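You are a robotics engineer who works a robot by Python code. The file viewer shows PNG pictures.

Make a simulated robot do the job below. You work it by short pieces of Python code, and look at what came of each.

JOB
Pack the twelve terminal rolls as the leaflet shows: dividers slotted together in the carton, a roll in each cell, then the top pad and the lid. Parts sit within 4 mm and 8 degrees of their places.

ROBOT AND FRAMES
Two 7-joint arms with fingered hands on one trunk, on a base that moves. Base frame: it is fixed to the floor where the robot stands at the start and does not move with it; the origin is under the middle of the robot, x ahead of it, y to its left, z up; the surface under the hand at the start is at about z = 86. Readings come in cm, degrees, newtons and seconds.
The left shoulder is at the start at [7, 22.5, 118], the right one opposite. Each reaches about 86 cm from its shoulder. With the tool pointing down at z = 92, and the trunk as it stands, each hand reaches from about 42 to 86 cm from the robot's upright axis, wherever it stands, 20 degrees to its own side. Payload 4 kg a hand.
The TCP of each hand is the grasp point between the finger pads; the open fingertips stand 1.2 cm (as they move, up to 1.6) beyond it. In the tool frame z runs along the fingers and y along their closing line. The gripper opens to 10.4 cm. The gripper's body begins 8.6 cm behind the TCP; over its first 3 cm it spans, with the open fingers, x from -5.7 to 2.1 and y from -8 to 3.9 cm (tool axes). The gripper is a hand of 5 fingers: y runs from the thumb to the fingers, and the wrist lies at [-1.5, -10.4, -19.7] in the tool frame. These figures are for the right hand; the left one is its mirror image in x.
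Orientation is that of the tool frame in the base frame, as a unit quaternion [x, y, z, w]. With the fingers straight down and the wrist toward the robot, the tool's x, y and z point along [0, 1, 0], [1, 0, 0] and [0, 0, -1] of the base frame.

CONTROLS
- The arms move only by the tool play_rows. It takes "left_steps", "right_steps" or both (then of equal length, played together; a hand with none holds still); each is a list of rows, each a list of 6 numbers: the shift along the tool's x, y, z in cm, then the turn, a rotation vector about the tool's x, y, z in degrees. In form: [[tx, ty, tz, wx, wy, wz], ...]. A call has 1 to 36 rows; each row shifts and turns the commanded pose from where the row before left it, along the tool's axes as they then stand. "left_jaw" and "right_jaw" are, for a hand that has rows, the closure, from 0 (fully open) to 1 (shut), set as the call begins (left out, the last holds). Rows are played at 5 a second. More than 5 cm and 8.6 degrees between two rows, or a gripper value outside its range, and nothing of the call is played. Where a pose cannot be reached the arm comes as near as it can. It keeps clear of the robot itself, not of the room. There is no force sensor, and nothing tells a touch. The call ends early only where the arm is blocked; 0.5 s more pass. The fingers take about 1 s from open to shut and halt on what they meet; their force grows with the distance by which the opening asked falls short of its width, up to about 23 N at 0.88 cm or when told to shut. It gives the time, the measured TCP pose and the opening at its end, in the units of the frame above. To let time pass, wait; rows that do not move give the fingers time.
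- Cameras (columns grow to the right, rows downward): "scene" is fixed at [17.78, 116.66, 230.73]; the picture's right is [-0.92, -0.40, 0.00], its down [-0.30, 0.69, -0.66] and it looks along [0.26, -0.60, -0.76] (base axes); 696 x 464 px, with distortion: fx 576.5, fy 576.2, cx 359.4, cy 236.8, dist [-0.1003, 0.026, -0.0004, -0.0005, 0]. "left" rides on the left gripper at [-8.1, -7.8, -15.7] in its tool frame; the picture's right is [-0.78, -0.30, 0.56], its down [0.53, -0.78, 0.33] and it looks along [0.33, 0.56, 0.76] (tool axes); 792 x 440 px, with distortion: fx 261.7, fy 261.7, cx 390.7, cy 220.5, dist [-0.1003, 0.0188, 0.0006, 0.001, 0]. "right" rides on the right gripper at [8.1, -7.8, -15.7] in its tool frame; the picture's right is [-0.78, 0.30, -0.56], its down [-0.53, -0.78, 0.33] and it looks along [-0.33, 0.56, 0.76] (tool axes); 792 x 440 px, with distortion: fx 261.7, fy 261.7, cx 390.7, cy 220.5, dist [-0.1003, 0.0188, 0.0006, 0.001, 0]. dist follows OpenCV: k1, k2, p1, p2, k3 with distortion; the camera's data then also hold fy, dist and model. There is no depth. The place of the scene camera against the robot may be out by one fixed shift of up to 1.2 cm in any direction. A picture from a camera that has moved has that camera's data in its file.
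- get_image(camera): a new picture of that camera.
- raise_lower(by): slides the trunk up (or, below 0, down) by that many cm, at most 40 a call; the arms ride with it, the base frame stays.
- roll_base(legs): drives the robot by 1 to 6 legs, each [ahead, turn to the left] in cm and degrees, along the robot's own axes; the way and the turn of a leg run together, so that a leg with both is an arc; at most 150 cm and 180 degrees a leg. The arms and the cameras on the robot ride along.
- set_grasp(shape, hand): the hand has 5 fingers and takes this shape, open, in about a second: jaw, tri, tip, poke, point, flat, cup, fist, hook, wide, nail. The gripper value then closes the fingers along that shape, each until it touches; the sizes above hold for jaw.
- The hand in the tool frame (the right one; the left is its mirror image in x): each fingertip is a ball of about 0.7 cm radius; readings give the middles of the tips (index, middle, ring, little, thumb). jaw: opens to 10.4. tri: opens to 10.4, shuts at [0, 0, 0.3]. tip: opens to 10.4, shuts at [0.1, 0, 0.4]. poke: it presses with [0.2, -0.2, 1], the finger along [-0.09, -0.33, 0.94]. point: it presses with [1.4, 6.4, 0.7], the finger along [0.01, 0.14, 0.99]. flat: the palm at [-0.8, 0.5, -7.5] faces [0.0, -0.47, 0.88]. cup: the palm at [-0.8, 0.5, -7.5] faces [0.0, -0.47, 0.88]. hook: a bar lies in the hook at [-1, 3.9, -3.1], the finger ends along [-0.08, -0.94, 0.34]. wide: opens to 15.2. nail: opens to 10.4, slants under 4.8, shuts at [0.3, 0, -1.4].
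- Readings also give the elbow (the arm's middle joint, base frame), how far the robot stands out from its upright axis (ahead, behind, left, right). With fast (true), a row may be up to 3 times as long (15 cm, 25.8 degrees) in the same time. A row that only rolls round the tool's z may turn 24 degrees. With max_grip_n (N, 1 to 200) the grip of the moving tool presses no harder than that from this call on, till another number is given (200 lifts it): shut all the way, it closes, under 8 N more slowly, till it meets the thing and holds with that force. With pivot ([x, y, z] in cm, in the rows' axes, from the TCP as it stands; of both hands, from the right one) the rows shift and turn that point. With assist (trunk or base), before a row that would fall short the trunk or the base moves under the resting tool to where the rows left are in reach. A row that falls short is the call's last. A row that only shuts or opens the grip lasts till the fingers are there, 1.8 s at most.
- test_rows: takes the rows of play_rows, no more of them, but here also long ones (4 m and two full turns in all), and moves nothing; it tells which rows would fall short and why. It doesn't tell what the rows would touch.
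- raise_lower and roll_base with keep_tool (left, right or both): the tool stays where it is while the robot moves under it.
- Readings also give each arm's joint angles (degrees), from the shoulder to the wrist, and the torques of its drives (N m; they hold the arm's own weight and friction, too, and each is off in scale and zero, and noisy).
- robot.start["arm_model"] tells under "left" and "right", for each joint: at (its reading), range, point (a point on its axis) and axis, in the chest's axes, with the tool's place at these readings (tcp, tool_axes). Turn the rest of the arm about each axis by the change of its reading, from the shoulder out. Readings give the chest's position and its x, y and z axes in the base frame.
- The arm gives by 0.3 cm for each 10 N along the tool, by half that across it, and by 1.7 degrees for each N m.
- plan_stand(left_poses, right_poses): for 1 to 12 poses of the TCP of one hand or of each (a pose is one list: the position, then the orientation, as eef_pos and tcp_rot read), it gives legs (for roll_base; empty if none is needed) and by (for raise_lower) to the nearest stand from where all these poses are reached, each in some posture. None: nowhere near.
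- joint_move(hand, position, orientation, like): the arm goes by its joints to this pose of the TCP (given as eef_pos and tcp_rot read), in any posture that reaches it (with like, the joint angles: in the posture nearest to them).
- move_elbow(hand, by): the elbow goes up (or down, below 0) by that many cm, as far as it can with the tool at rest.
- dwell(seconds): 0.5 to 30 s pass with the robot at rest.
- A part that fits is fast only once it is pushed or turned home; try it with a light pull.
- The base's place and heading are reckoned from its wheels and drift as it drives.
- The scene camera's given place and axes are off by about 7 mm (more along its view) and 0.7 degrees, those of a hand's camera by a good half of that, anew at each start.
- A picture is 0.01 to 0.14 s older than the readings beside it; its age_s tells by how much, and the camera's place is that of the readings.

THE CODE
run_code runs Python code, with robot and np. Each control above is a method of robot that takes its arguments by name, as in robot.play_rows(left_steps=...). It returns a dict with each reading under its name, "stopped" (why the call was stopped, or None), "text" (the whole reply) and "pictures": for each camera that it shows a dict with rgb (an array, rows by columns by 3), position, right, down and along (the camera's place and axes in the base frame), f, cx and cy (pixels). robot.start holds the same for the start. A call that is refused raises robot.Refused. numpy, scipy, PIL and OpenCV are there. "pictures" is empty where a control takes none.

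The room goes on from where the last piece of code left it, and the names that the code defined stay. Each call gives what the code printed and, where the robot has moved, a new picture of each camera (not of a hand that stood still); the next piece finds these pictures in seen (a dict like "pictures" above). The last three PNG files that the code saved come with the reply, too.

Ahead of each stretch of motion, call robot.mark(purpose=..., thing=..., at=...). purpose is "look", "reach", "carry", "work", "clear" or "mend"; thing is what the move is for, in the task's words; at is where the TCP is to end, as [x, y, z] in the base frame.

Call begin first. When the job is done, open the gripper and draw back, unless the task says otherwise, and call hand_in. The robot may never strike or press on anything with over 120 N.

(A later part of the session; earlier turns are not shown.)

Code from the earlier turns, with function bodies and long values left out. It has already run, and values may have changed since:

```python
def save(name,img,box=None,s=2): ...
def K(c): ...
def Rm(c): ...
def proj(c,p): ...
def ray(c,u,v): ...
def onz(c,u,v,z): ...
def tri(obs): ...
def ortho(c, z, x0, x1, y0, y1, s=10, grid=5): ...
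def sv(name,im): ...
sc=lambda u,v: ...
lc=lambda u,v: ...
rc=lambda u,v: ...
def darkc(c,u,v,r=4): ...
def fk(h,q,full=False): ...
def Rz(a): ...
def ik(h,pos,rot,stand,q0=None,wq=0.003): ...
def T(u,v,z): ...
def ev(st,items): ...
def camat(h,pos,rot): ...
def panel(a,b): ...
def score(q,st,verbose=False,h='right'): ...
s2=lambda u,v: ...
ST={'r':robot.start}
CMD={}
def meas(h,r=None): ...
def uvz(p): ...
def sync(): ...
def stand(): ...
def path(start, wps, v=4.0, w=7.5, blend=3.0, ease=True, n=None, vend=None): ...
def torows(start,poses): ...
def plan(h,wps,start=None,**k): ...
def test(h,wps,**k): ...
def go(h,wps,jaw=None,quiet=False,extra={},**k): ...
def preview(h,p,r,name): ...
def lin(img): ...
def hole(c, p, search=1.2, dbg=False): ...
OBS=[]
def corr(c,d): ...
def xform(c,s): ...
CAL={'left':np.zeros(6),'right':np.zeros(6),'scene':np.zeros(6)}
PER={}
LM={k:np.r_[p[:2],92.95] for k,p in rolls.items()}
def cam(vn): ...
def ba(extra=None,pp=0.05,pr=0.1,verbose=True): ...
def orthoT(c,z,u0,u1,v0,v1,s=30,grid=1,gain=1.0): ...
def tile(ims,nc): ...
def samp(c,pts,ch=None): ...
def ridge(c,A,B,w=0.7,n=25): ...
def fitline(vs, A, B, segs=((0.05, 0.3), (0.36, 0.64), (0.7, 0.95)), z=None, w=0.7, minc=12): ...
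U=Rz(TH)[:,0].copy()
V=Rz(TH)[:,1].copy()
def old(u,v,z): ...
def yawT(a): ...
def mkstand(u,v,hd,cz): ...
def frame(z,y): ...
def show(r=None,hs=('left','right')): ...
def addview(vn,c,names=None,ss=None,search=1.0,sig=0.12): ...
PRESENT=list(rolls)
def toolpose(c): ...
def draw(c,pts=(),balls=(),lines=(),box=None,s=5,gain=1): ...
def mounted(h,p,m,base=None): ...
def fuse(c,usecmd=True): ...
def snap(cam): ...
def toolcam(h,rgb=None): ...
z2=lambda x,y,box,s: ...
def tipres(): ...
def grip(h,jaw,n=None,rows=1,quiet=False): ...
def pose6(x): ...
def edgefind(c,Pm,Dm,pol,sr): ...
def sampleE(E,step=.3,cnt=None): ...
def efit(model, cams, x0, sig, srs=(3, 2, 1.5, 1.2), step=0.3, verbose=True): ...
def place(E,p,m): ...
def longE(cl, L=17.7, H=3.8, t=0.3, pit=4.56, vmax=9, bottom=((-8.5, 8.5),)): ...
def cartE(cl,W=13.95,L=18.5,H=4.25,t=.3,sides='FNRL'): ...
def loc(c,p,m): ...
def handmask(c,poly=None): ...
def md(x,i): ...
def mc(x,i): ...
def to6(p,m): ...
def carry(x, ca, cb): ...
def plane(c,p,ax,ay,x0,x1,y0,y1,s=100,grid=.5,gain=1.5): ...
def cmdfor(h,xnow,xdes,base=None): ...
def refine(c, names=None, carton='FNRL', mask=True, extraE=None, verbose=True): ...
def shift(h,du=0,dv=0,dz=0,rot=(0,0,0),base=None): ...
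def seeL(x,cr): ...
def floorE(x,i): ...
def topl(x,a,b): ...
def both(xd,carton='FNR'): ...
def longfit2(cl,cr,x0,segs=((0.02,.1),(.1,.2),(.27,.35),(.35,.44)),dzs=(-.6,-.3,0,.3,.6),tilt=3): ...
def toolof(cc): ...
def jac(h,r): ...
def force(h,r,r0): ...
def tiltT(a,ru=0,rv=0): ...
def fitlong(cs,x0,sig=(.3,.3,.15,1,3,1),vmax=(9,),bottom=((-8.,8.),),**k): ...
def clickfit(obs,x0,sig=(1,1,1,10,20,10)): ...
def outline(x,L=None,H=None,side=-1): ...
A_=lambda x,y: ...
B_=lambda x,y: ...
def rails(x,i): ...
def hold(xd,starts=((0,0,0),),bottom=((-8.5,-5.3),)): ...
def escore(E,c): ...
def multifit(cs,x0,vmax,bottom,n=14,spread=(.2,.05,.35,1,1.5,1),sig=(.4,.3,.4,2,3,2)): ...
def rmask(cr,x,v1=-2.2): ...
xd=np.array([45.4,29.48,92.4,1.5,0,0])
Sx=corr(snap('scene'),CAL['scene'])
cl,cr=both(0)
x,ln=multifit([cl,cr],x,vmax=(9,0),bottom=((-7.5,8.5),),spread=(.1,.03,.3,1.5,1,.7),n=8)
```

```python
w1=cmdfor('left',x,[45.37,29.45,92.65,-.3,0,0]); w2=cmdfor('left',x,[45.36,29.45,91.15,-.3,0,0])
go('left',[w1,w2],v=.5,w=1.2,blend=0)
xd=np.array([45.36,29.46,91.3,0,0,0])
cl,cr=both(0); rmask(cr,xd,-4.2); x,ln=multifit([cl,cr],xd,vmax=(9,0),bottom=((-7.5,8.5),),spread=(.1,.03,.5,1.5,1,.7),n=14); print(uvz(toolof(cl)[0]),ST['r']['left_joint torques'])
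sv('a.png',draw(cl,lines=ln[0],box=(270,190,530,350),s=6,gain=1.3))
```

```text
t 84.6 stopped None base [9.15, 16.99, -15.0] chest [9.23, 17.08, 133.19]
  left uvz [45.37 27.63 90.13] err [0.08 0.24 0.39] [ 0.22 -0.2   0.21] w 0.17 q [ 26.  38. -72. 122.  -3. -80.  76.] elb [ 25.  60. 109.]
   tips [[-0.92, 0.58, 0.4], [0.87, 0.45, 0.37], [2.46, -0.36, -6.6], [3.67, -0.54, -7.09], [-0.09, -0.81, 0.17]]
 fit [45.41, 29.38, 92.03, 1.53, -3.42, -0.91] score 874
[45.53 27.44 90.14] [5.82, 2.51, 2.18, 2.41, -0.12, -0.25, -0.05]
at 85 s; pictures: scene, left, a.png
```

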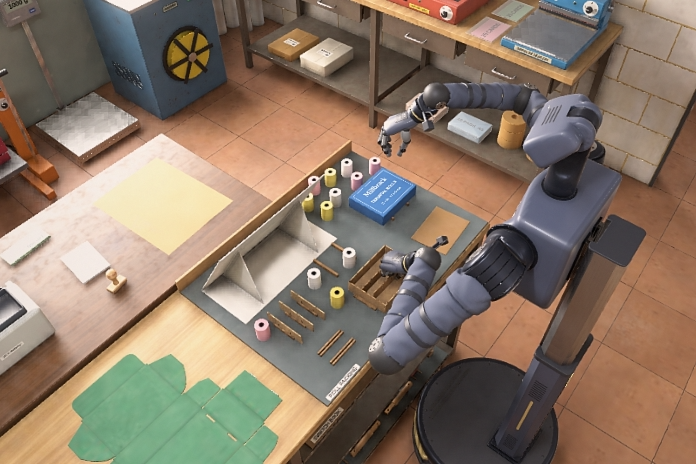

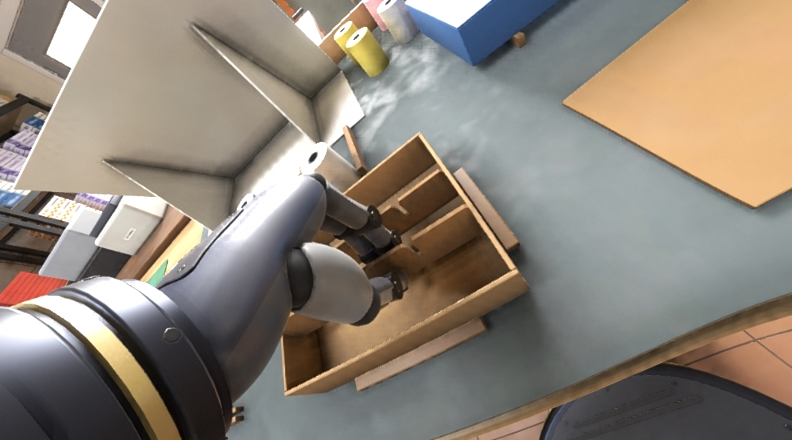

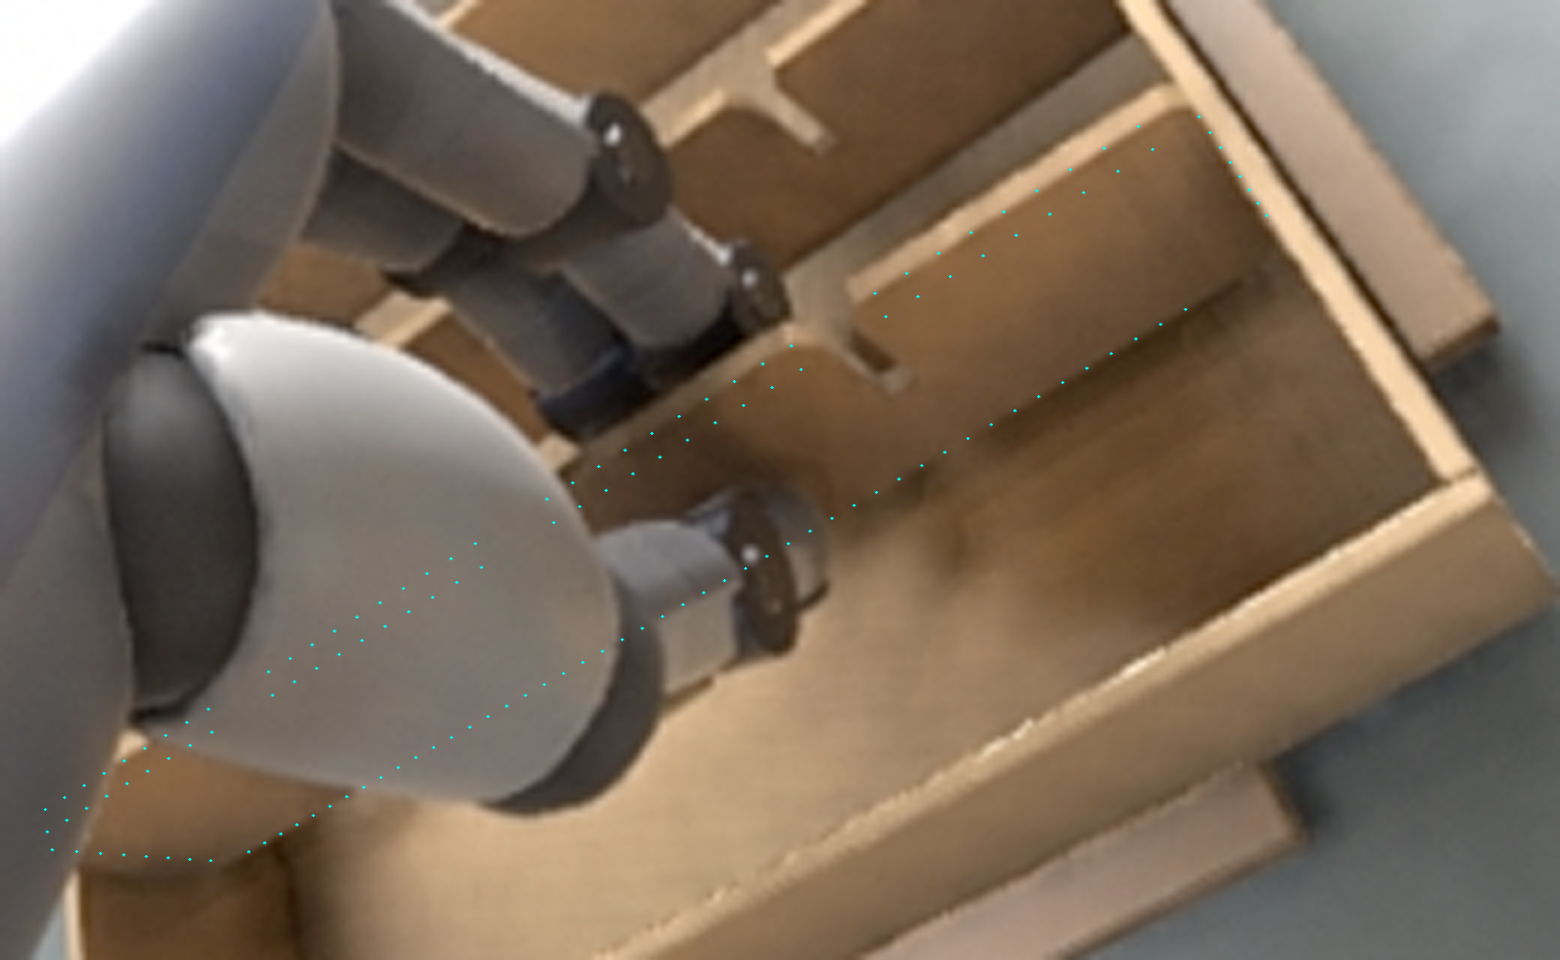

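```python
go('left',[shift('left',0,0,.8)],v=.4,quiet=True)
grip('left',0.93,rows=3)
xd=np.array([45.36,29.47,91.04,0,0,0])
cl,cr=both(0); rmask(cr,xd,-4.2); x,ln=multifit([cl,cr],xd,vmax=(9,0),bottom=((-7.5,8.5),),spread=(.15,.03,.7,1.5,2,.7),n=14); print(uvz(toolof(cl)[0]),ST['r']['left_joint torques'])
sv('a.png',draw(cl,lines=ln[0],box=(270,190,530,350),s=6,gain=1.3))
```

```text
t 87.2 stopped None base [9.15, 16.99, -15.0] chest [9.24, 17.17, 133.13]
  left uvz [45.44 27.59 90.42] err [ 0.15  0.21 -0.12] [-0.02 -0.3   0.29] w 0.58 q [ 26.  38. -72. 123.  -3. -80.  75.] elb [ 25.  60. 109.]
   tips [[-0.85, 1.0, 0.43], [0.91, 1.09, 0.44], [2.4, -0.69, -5.66], [3.72, -0.76, -6.32], [-0.05, -1.19, 0.33]]
 fit [45.31, 29.4, 90.99, 0.64, -0.08, 0.34] score 1460
[45.34 27.49 90.6 ] [8.03, 1.38, 3.75, 4.7, -0.71, 0.09, 0.03]
at 87 s; pictures: scene, left, a.png
```

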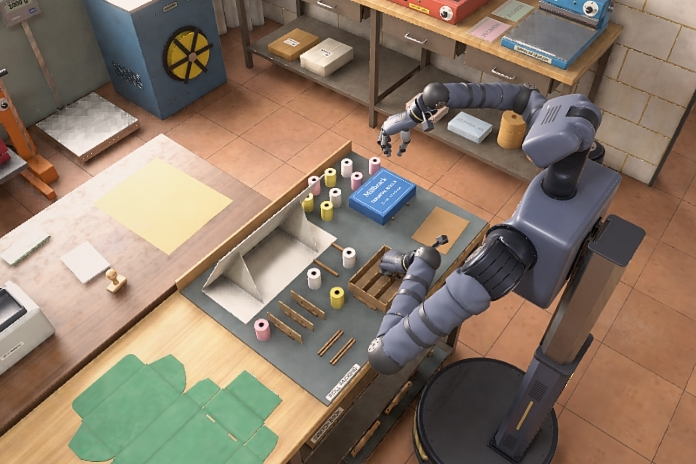

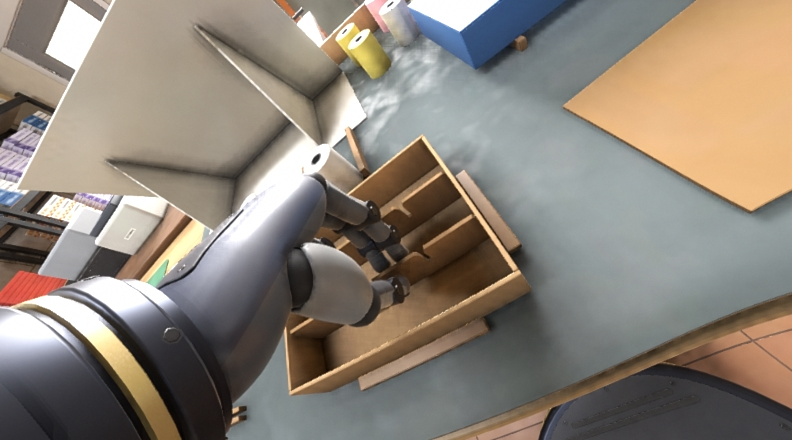

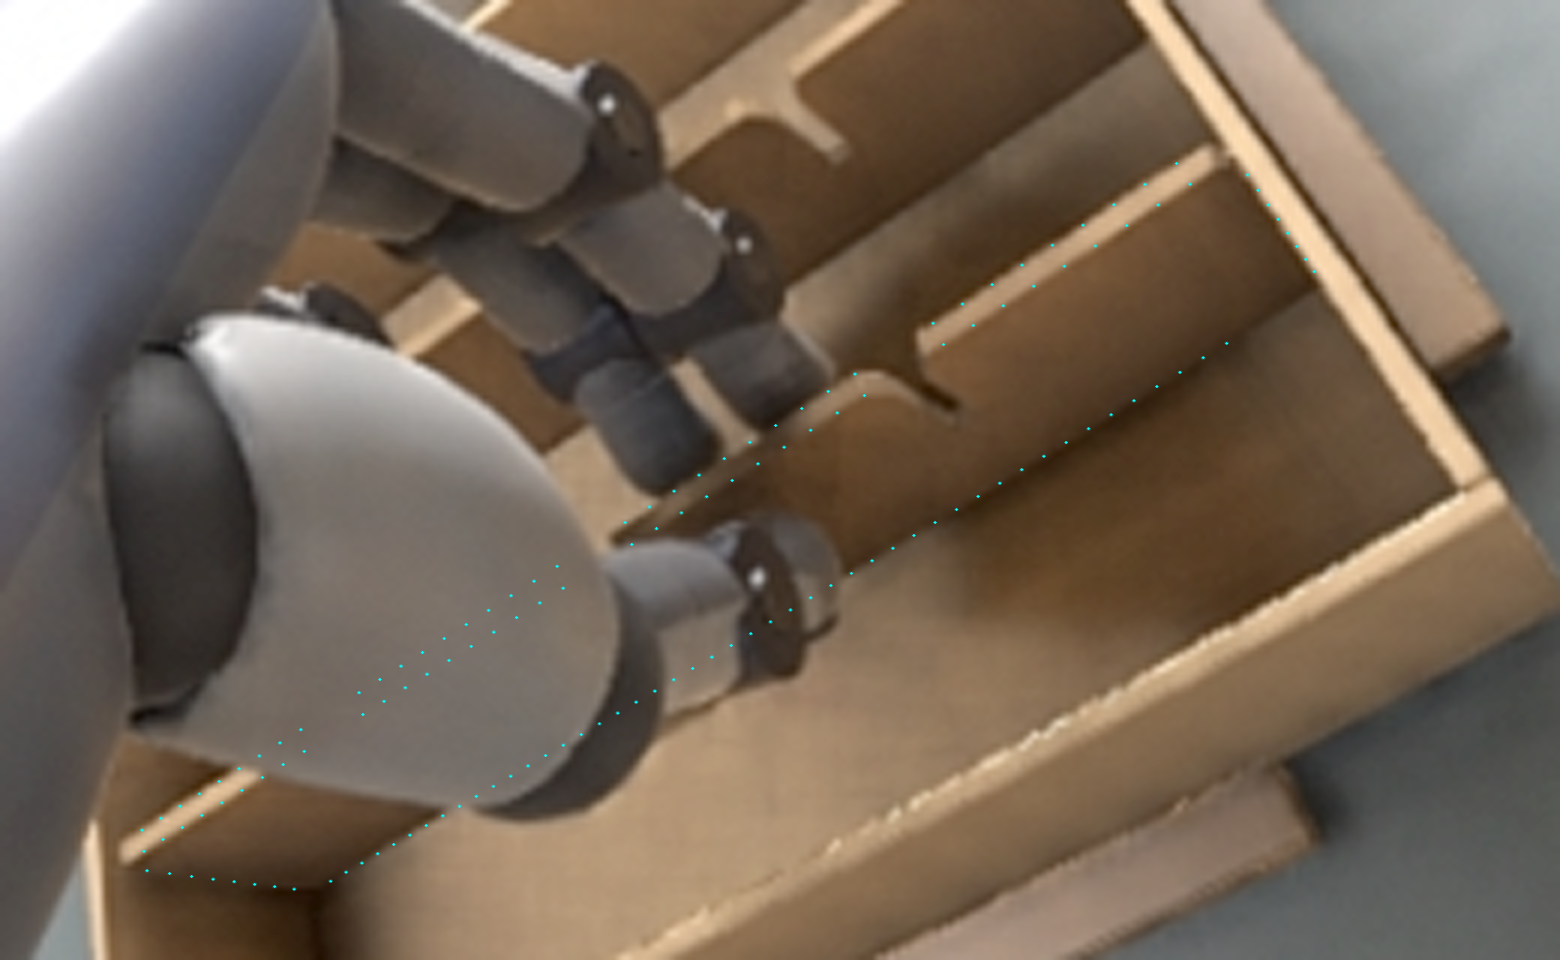

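```python
SDv=[51.45,56.45,61.45]; SDu=59.8
g=T(SDu,SDv[0],90.2)
wp=[shift('left',0,0,5)+(2.2,),(T(50,36,98.5),yawT(-35)),(g+[0,0,7.5],yawT(-88)),(g+[0,0,3.2],yawT(-90),2.5)]
t=test('left',wp)
if 'every row is in reach' in t['text']:
    robot.mark(purpose='clear',thing='second long divider',at=wp[0][0].tolist())
    grip('left',0.83,rows=1,quiet=True)
    robot.mark(purpose='reach',thing='first short divider',at=g.tolist())
    go('left',wp)
    L10=snap('left'); R10=snap('right'); print(addview('L10',L10),addview('R10',R10))
    sv('a.png',draw(cam('L10'),box=(300,120,640,400),s=4,gain=1.2)); sv('b.png',orthoT(refine(R10),91.04,39,56,19,40,50,1,1.5))
```

```text
17 rows: every row is in reach
left fingertips at the last pose, as now bent (base frame): [[69.6, 34.5, 92.9], [71.3, 34.0, 92.9], [73.2, 35.2, 99.0], [74.5, 35.1, 99.6], [71.0, 36.4, 93.0]]
t 91.9 stopped None base [9.15, 16.99, -15.0] chest [9.37, 17.07, 133.1]
  left uvz [59.84 51.62 93.28] err [ 0.04  0.17 -0.12] [-0.03  0.23 -0.09] w 1.54 q [ 55.  50. -65.  61. 111. -74. -91.] elb [ 32.  65. 121.]
   tips [[-0.96, 1.52, 0.46], [0.91, 1.63, 0.38], [2.61, -0.81, -5.43], [3.59, -0.78, -6.08], [0.1, -1.7, 0.22]]
['Y1', 'W2', 'Y2', 'W3', 'P2', 'Y4', 'P3', 'W4', 'P4'] ['W1', 'Y1', 'W2', 'Y2', 'Y3', 'W3', 'P3']
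right trim [ 0.04 -0.03  0.07 -0.03  0.1   0.11] holes [('W1', 0.1), ('Y1', 0.4), ('W2', 0.3), ('Y2', 0.1), ('Y3', 0.1), ('W3', 0.0), ('P3', 0.0)] edge (np.int64(300), np.float64(0.12))
at 92 s; pictures: scene, left, a.png, b.png
```

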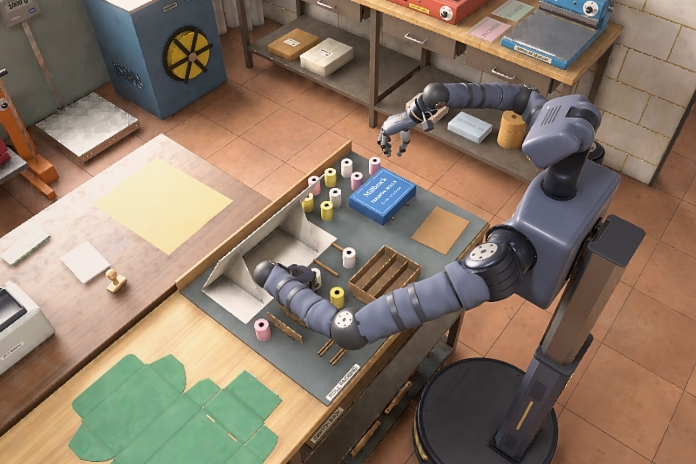

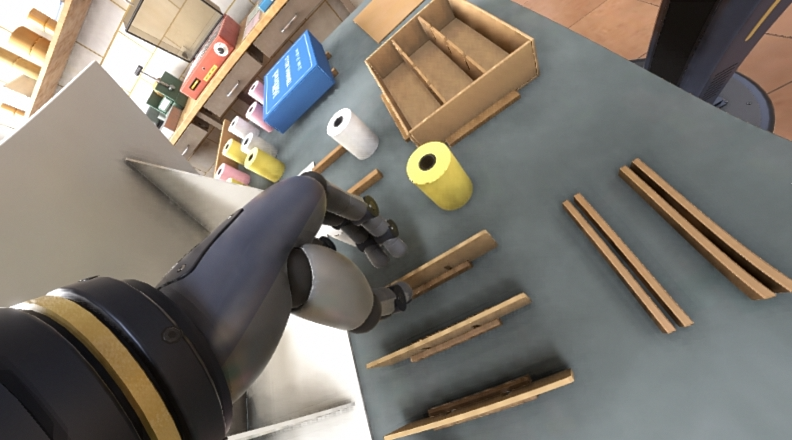

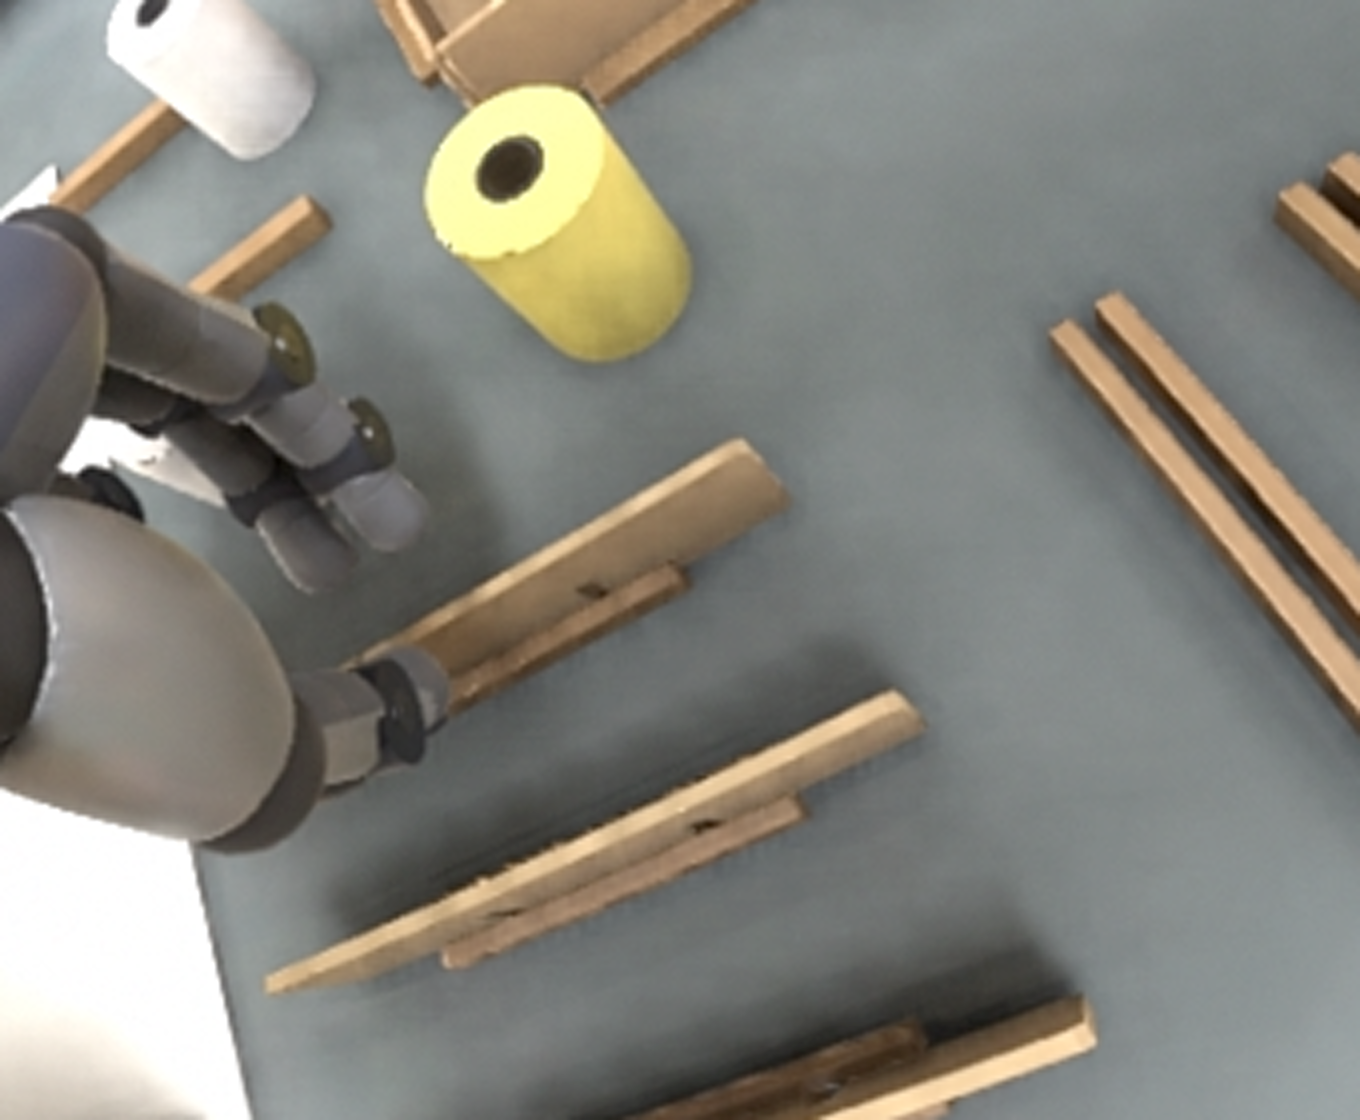

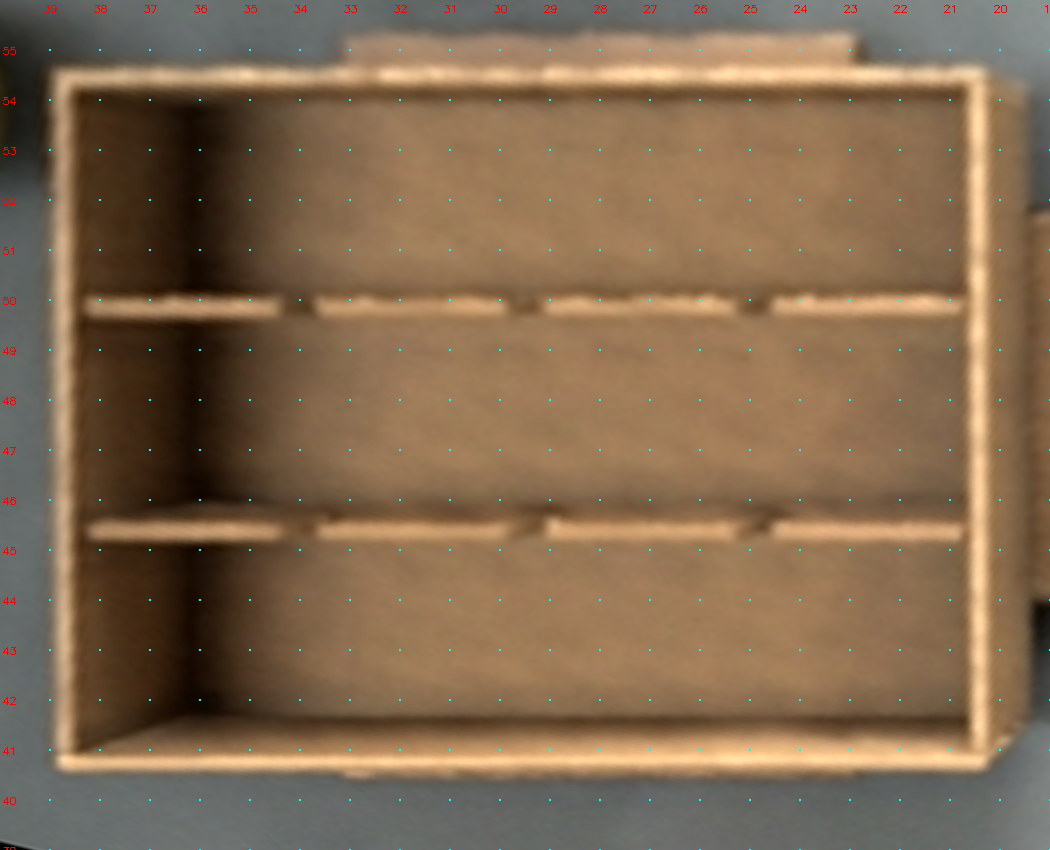

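```python
OBS[:]=[o for o in OBS if not(o[0]=='L10' and o[1] not in('Y1','W2','Y2'))]
oldLM={k:v.copy() for k,v in LM.items()}
ba(tipres,pp=0.045,pr=0.08,verbose=False); print(CAL,PER['L10'],np.mean([uvz(LM[k]-oldLM[k]) for k in LM],0))
cs2=[cam(v) for v in ('L6','L5','R5','L0','R0','R4','R10','L10')]+[handmask(cam('L9'))]
xc=efit(mc,cs2,[47.64,29.47,91.27,0,13.95,18.5,.3],[.2,.2,.2,.5,.2,.2,.05],step=.5)
def shortE(cl,L=13.25,H=3.76,t=.31,top=((-6.3,6.3),),bottom=((-6.3,-2.9),(-1.7,1.7),(2.9,6.3)),ends=(-1,1)):
    # local: x along (u), y across (v), z up from the top edge
    s=-1 if cl[1]<0 else 1; E=[]
    for a0,a1 in top: E+=[((a0,-s*t/2,0),(a1,-s*t/2,0)),((a0,s*t/2,0),(a1,s*t/2,0))]
    for a0,a1 in bottom: E.append(((a0,s*t/2,-H),(a1,s*t/2,-H)))
    for e in ends:
        sy=-s if (cl[0]-e*L/2)*e>0 else s
        E.append(((e*L/2,sy*t/2,-.4),(e*L/2,sy*t/2,-H+.4)))
    return E
cs=[handmask(cam('L10'),[(0,295),(100,272),(200,236),(268,178),(320,168),(385,205),(412,245),(418,305),(365,335),(300,322),(245,390),(225,440),(0,440)]),cam('L6'),cam('R10'),cam('L5')]
def ms(x,i):
    E=[]
    for k in range(3):
        p,m=pose6([x[k],x[3+k],x[6],0,0,x[9]]); E+=place(shortE(loc(cs[i],p,m),x[7],x[8],bottom=((-6.3,-4.2),) if i==0 or k==0 else ()),p,m)
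    return E
xs=efit(ms,cs,[59.7]*3+SDv+[90.75,13.25,3.76,0],[.2]*7+[.1,.1,.5],step=.25)
sv('a.png',draw(cs[0],lines=[e[:2] for e in ms(xs,0)],box=(350,200,600,440),s=5,gain=1.2))
```

```text
{'left': array([ 0.01, -0.07,  0.14, -0.06,  0.17, -0.43]), 'right': array([ 0.37,  0.28,  0.19, -0.04, -0.3 , -0.02]), 'scene': array([ 0.16,  0.55,  0.13, -0.01, -0.09, -0.41])} [0.01 0.01 0.02 0.01 0.04 0.07] [-0.01  0.    0.01]
 x [47.63, 29.47, 91.28, 0.08, 13.95, 18.51, 0.3] 
 sd [0.0, 0.0, 0.0, 0.02, 0.0, 0.01, 0.0] n 1822 med px 0.15 inl 0.93
 x [59.57, 59.6, 59.63, 51.45, 56.45, 61.48, 90.81, 13.25, 3.7, 0.02] 
 sd [0.01, 0.01, 0.01, 0.0, 0.0, 0.0, 0.01, 0.01, 0.03, 0.02] n 1293 med px 0.19 inl 0.95
at 92 s; pictures: a.png
```

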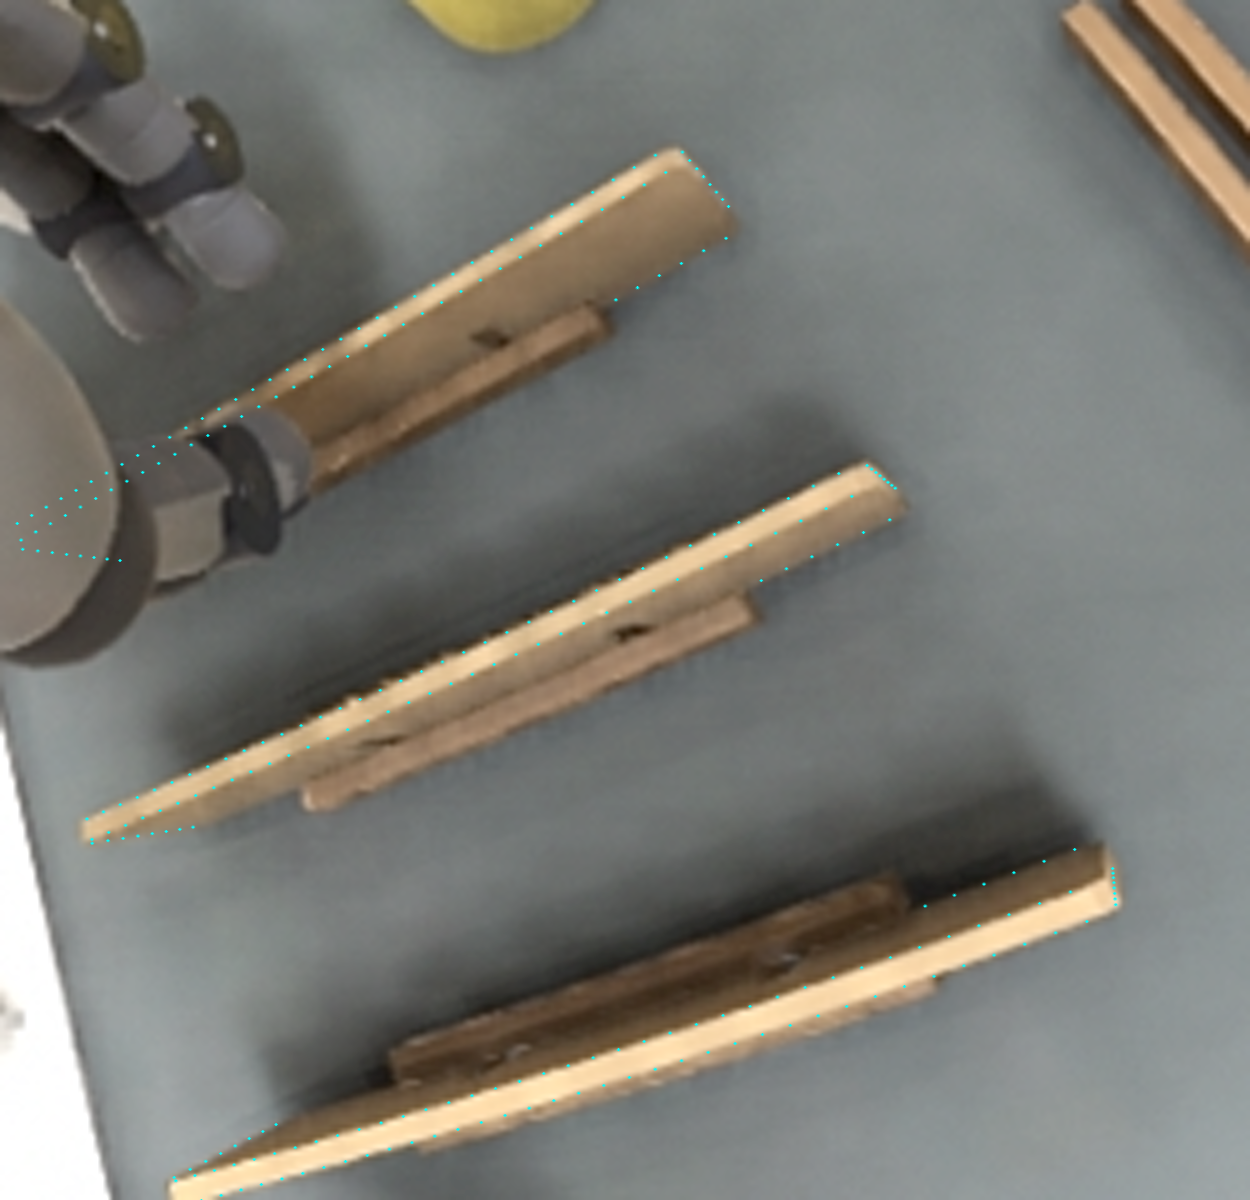

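```python
CART=np.array([47.635,29.47,91.27]); CYAW=.07; SL,SH=13.27,3.75
print(uvz(toolof(cam('L10'))[0])-uvz(CMD['left'][0]))
def fitshort(cs,x0,sig=(.3,.3,.3,3,2,3),spec=None,n=1,spread=(.05,.1,.1,2,1,1.5),srs=(3,2,1.2)):
    spec=spec or [{}]*len(cs)
    def md(x,i):
        p,m=pose6(x); return place(shortE(loc(cs[i],p,m),SL,SH,**spec[i]),p,m)
    rg_=np.random.default_rng(2); best=None
    for k in range(n):
        xs=np.array(x0,float)+(rg_.normal(size=6)*np.array(spread) if k else 0)
        x=efit(md,cs,xs,sig,step=.15,srs=srs,verbose=False); s=sum(escore(md(x,i),c) for i,c in enumerate(cs))
        if best is None or s>best[0]: best=(s,x)
    x=best[1]; print(' fit',x.round(2).tolist(),'score',round(best[0])); return x,[[e[:2] for e in md(x,i)] for i in range(len(cs))]
def pickshort(k,vdst,name):
    g=T(59.57,SDv[k]-.2,90.3)
    go('left',[(g,yawT(-90))],v=1.3,quiet=True)
    grip('left',1,7)
    cg=refine(snap('left'),carton='',names=[n for n in ('Y1','W1','W2') if n in PRESENT],verbose=False)
    xg,ln=fitshort([cg],[59.58,SDv[k],90.78,0,0,0],sig=(.2,.3,.02,3,.05,1),spec=[dict(bottom=((-6.3,-4.2),),ends=(-1,))],n=5,spread=(.03,.1,0,1.5,0,.3)); print('tool',uvz(toolof(cg)[0]))
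    sv('c.png',draw(cg,lines=ln[0],box=(290,190,540,350),s=5,gain=1.3))
    h1=T(CART[0],vdst-.2,95.1)
    robot.mark(purpose='carry',thing=name,at=(h1-[0,0,4.6]).tolist())
    go('left',[(g+[0,0,2.0],yawT(-90),1.2),(g+[0,0,7.8],yawT(-90),2.5),(h1+[0,0,2.5]+2*V+1.2*U,yawT(-90)),(h1,yawT(-90),1.5)],blend=2.5)
    cl=refine(snap('left'),verbose=False); cr=refine(snap('right'),carton='FNR',verbose=False); xp=carry(xg,cg,cl); print('pred',xp,'tool',uvz(toolof(cl)[0]))
    return xp,cl,cr
SDv=[51.45,56.45,61.48]
xp,cl,cr=pickshort(0,29.49,'first short divider')
def outS(x,side=1):
    p,m=pose6(x); f=lambda a,b,s=side:p+m@[a,s*.15,b]; L=SL/2
    return [(f(-L,0),f(L,0)),(f(-L,-SH),f(L,-SH)),(f(-L,0),f(-L,-SH)),(f(L,0),f(L,-SH)),(f(-L,0,-side),f(L,0,-side))]
sv('a.png',draw(cl,lines=outS(xp),box=(290,170,560,350),s=5.5,gain=1.3)); sv('b.png',draw(cr,lines=outS(xp,-1),box=(40,140,220,300),s=7,gain=1.3))
```

```text
[ 0.06  0.1  -0.12]
t 94.3 stopped None base [9.15, 16.99, -15.0] chest [9.38, 17.08, 133.09]
  left uvz [59.58 51.38 90.09] err [ 0.01  0.13 -0.21] [-0.03  0.23 -0.09] w 0.0 q [ 52.  47. -65.  58. 110. -72. -94.] elb [ 32.  64. 119.]
   tips [[-0.85, 0.69, 0.39], [0.8, 0.74, 0.45], [2.53, -0.64, -5.72], [3.75, -0.77, -6.35], [0.03, -0.75, 0.35]]
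 fit [59.6, 51.36, 90.78, 1.18, 0.01, -0.59] score 541
tool [59.61 51.28 90.19]
t 97.2 stopped None base [9.15, 16.99, -15.0] chest [9.29, 17.12, 133.12]
  left uvz [47.6  29.48 95.03] err [-0.03  0.19 -0.07] [ 0.09  0.24 -0.09] w 0.0 q [ 52.  49. -75. 107.  87. -54. -42.] elb [ 31.  65. 119.]
   tips [[-0.85, 0.69, 0.39], [0.88, 0.63, 0.38], [2.51, -0.49, -6.51], [3.64, -0.65, -7.1], [0.03, -0.75, 0.35]]
pred [47.7  29.55 95.76  1.29  0.08 -0.61] tool [47.71 29.47 95.17]
at 97 s; pictures: scene, left, c.png, a.png, b.png
```

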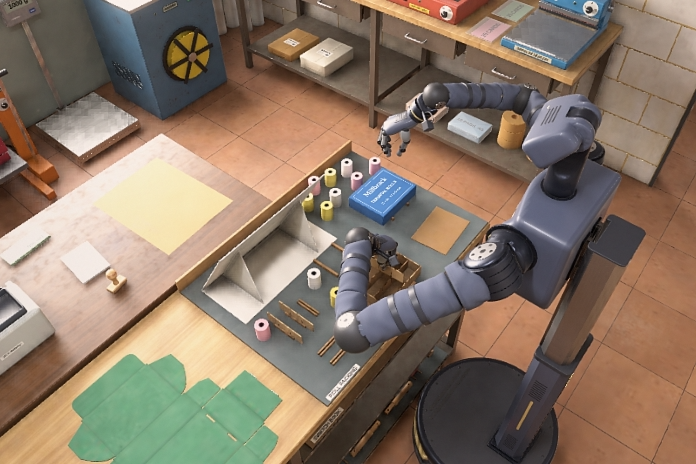

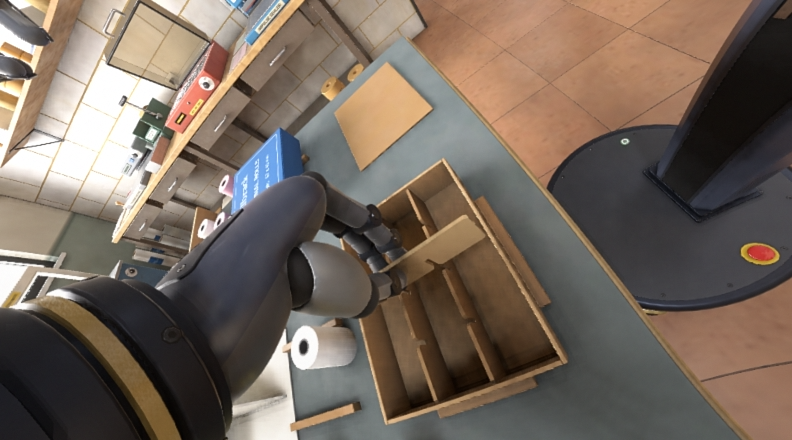

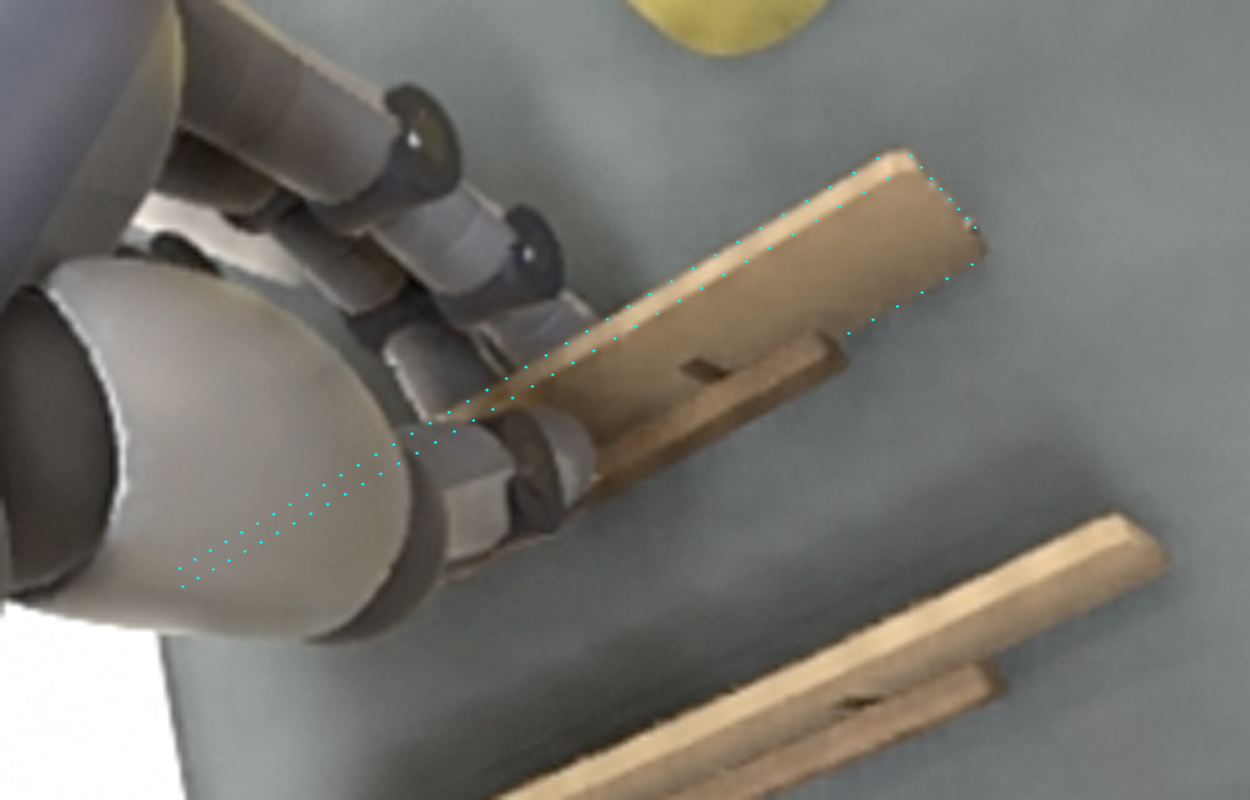

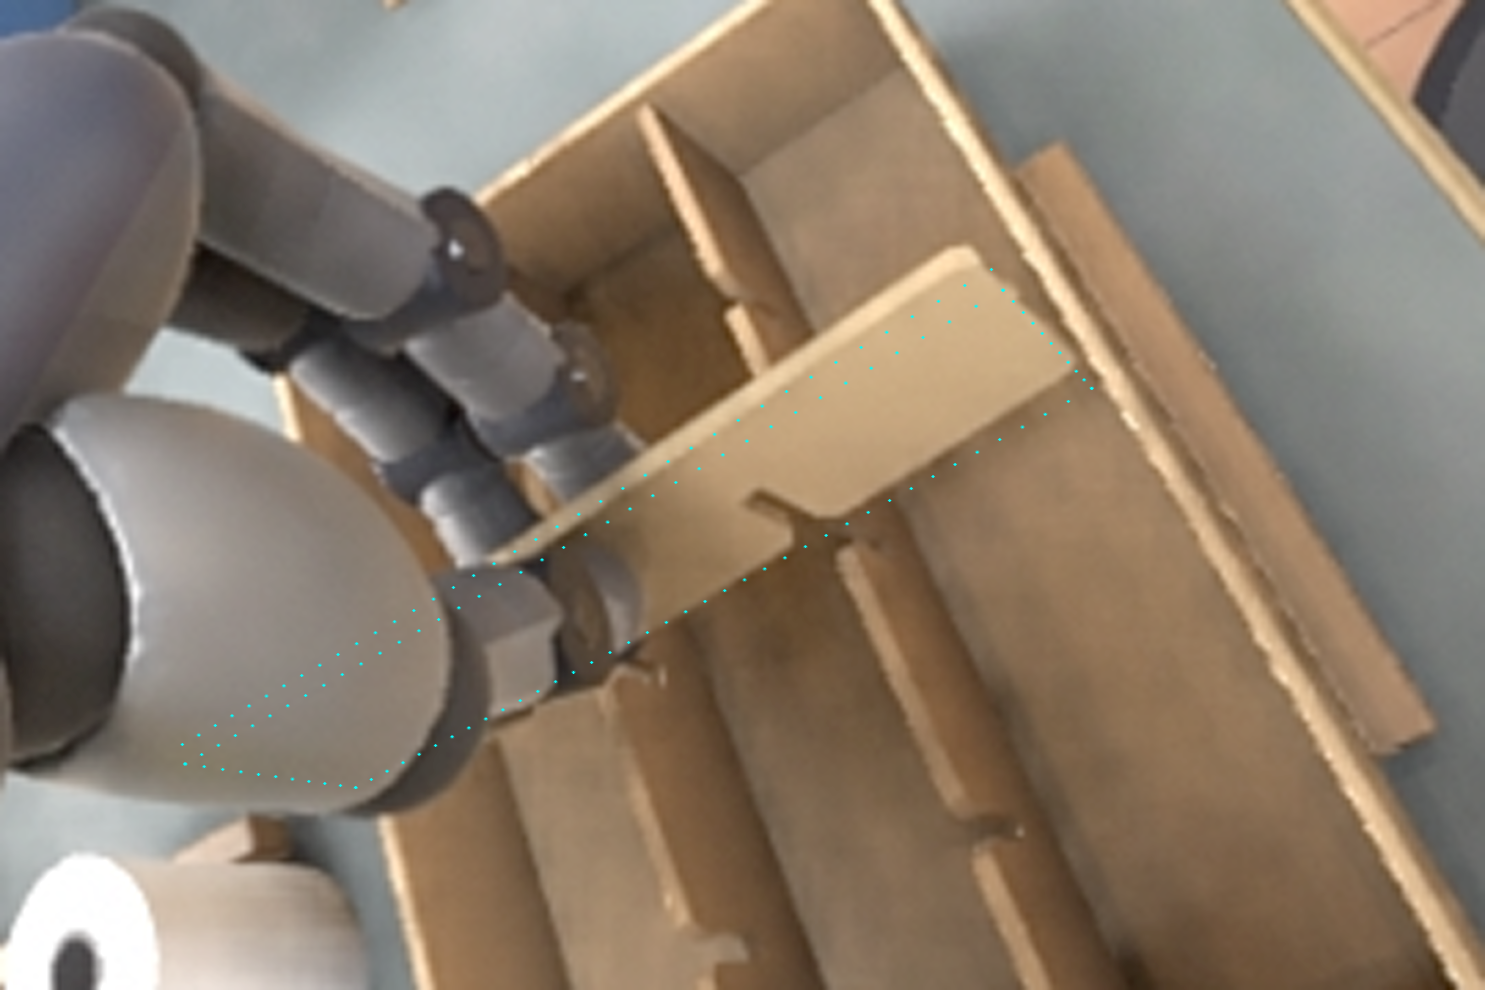

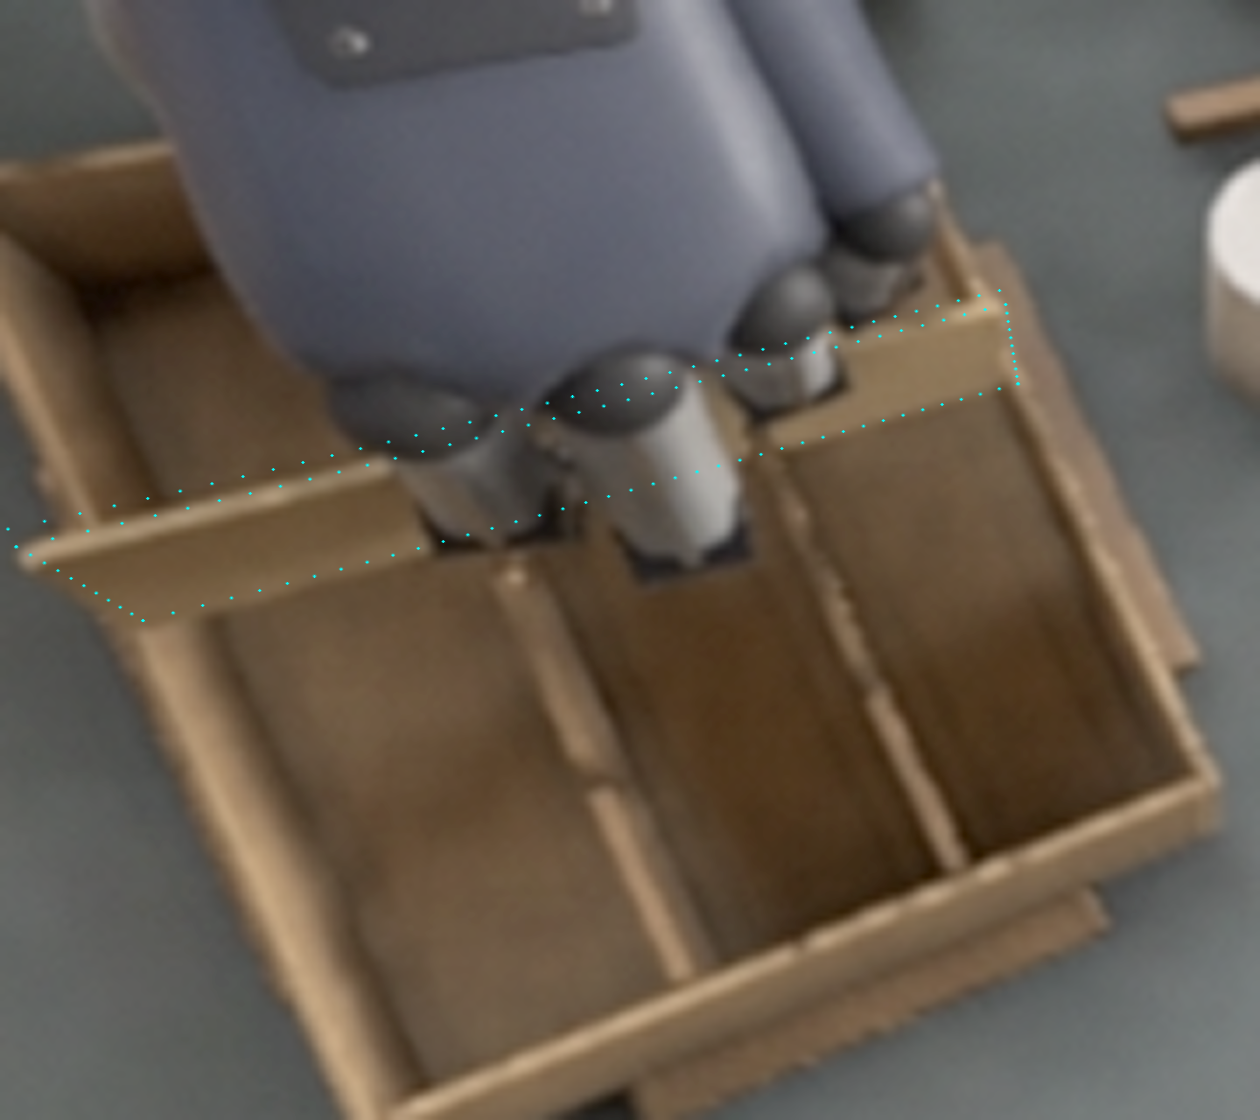

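```python
SPEC=[dict(top=((-6.2,0),),bottom=((-6.2,-2.9),(-1.7,1.0)),ends=(-1,)),dict(top=((-6.2,-2.8),(4.0,6.2)),bottom=((-6.2,-3.),(3.2,6.2)))]
def seeshort(xp,spec=None,n=12,spread=(.05,.15,.15,2,1,2)):
    global cl,cr
    cl=refine(snap('left'),verbose=False); cr=refine(snap('right'),carton='FNR',verbose=False); cr['mask']=None
    x,ln=fitshort([cl,cr],xp,spec=spec or SPEC,n=n,spread=spread); print(' tool',uvz(toolof(cl)[0]),ST['r']['left_joint torques'])
    sv('a.png',draw(cl,lines=ln[0],box=(340,180,540,330),s=6,gain=1.3)); sv('b.png',draw(cr,lines=ln[1],box=(30,140,220,290),s=6,gain=1.3)); return x
x=seeshort(xp+[0,-.15,0,1,0,1.5])
```

```text
fit [47.82, 29.37, 95.69, 3.52, 2.56, 1.36] score 1305
 tool [47.71 29.47 95.17] [11.87, 3.1, 6.11, 2.28, 0.42, 0.43, 0.03]
at 97 s; pictures: a.png, b.png
```

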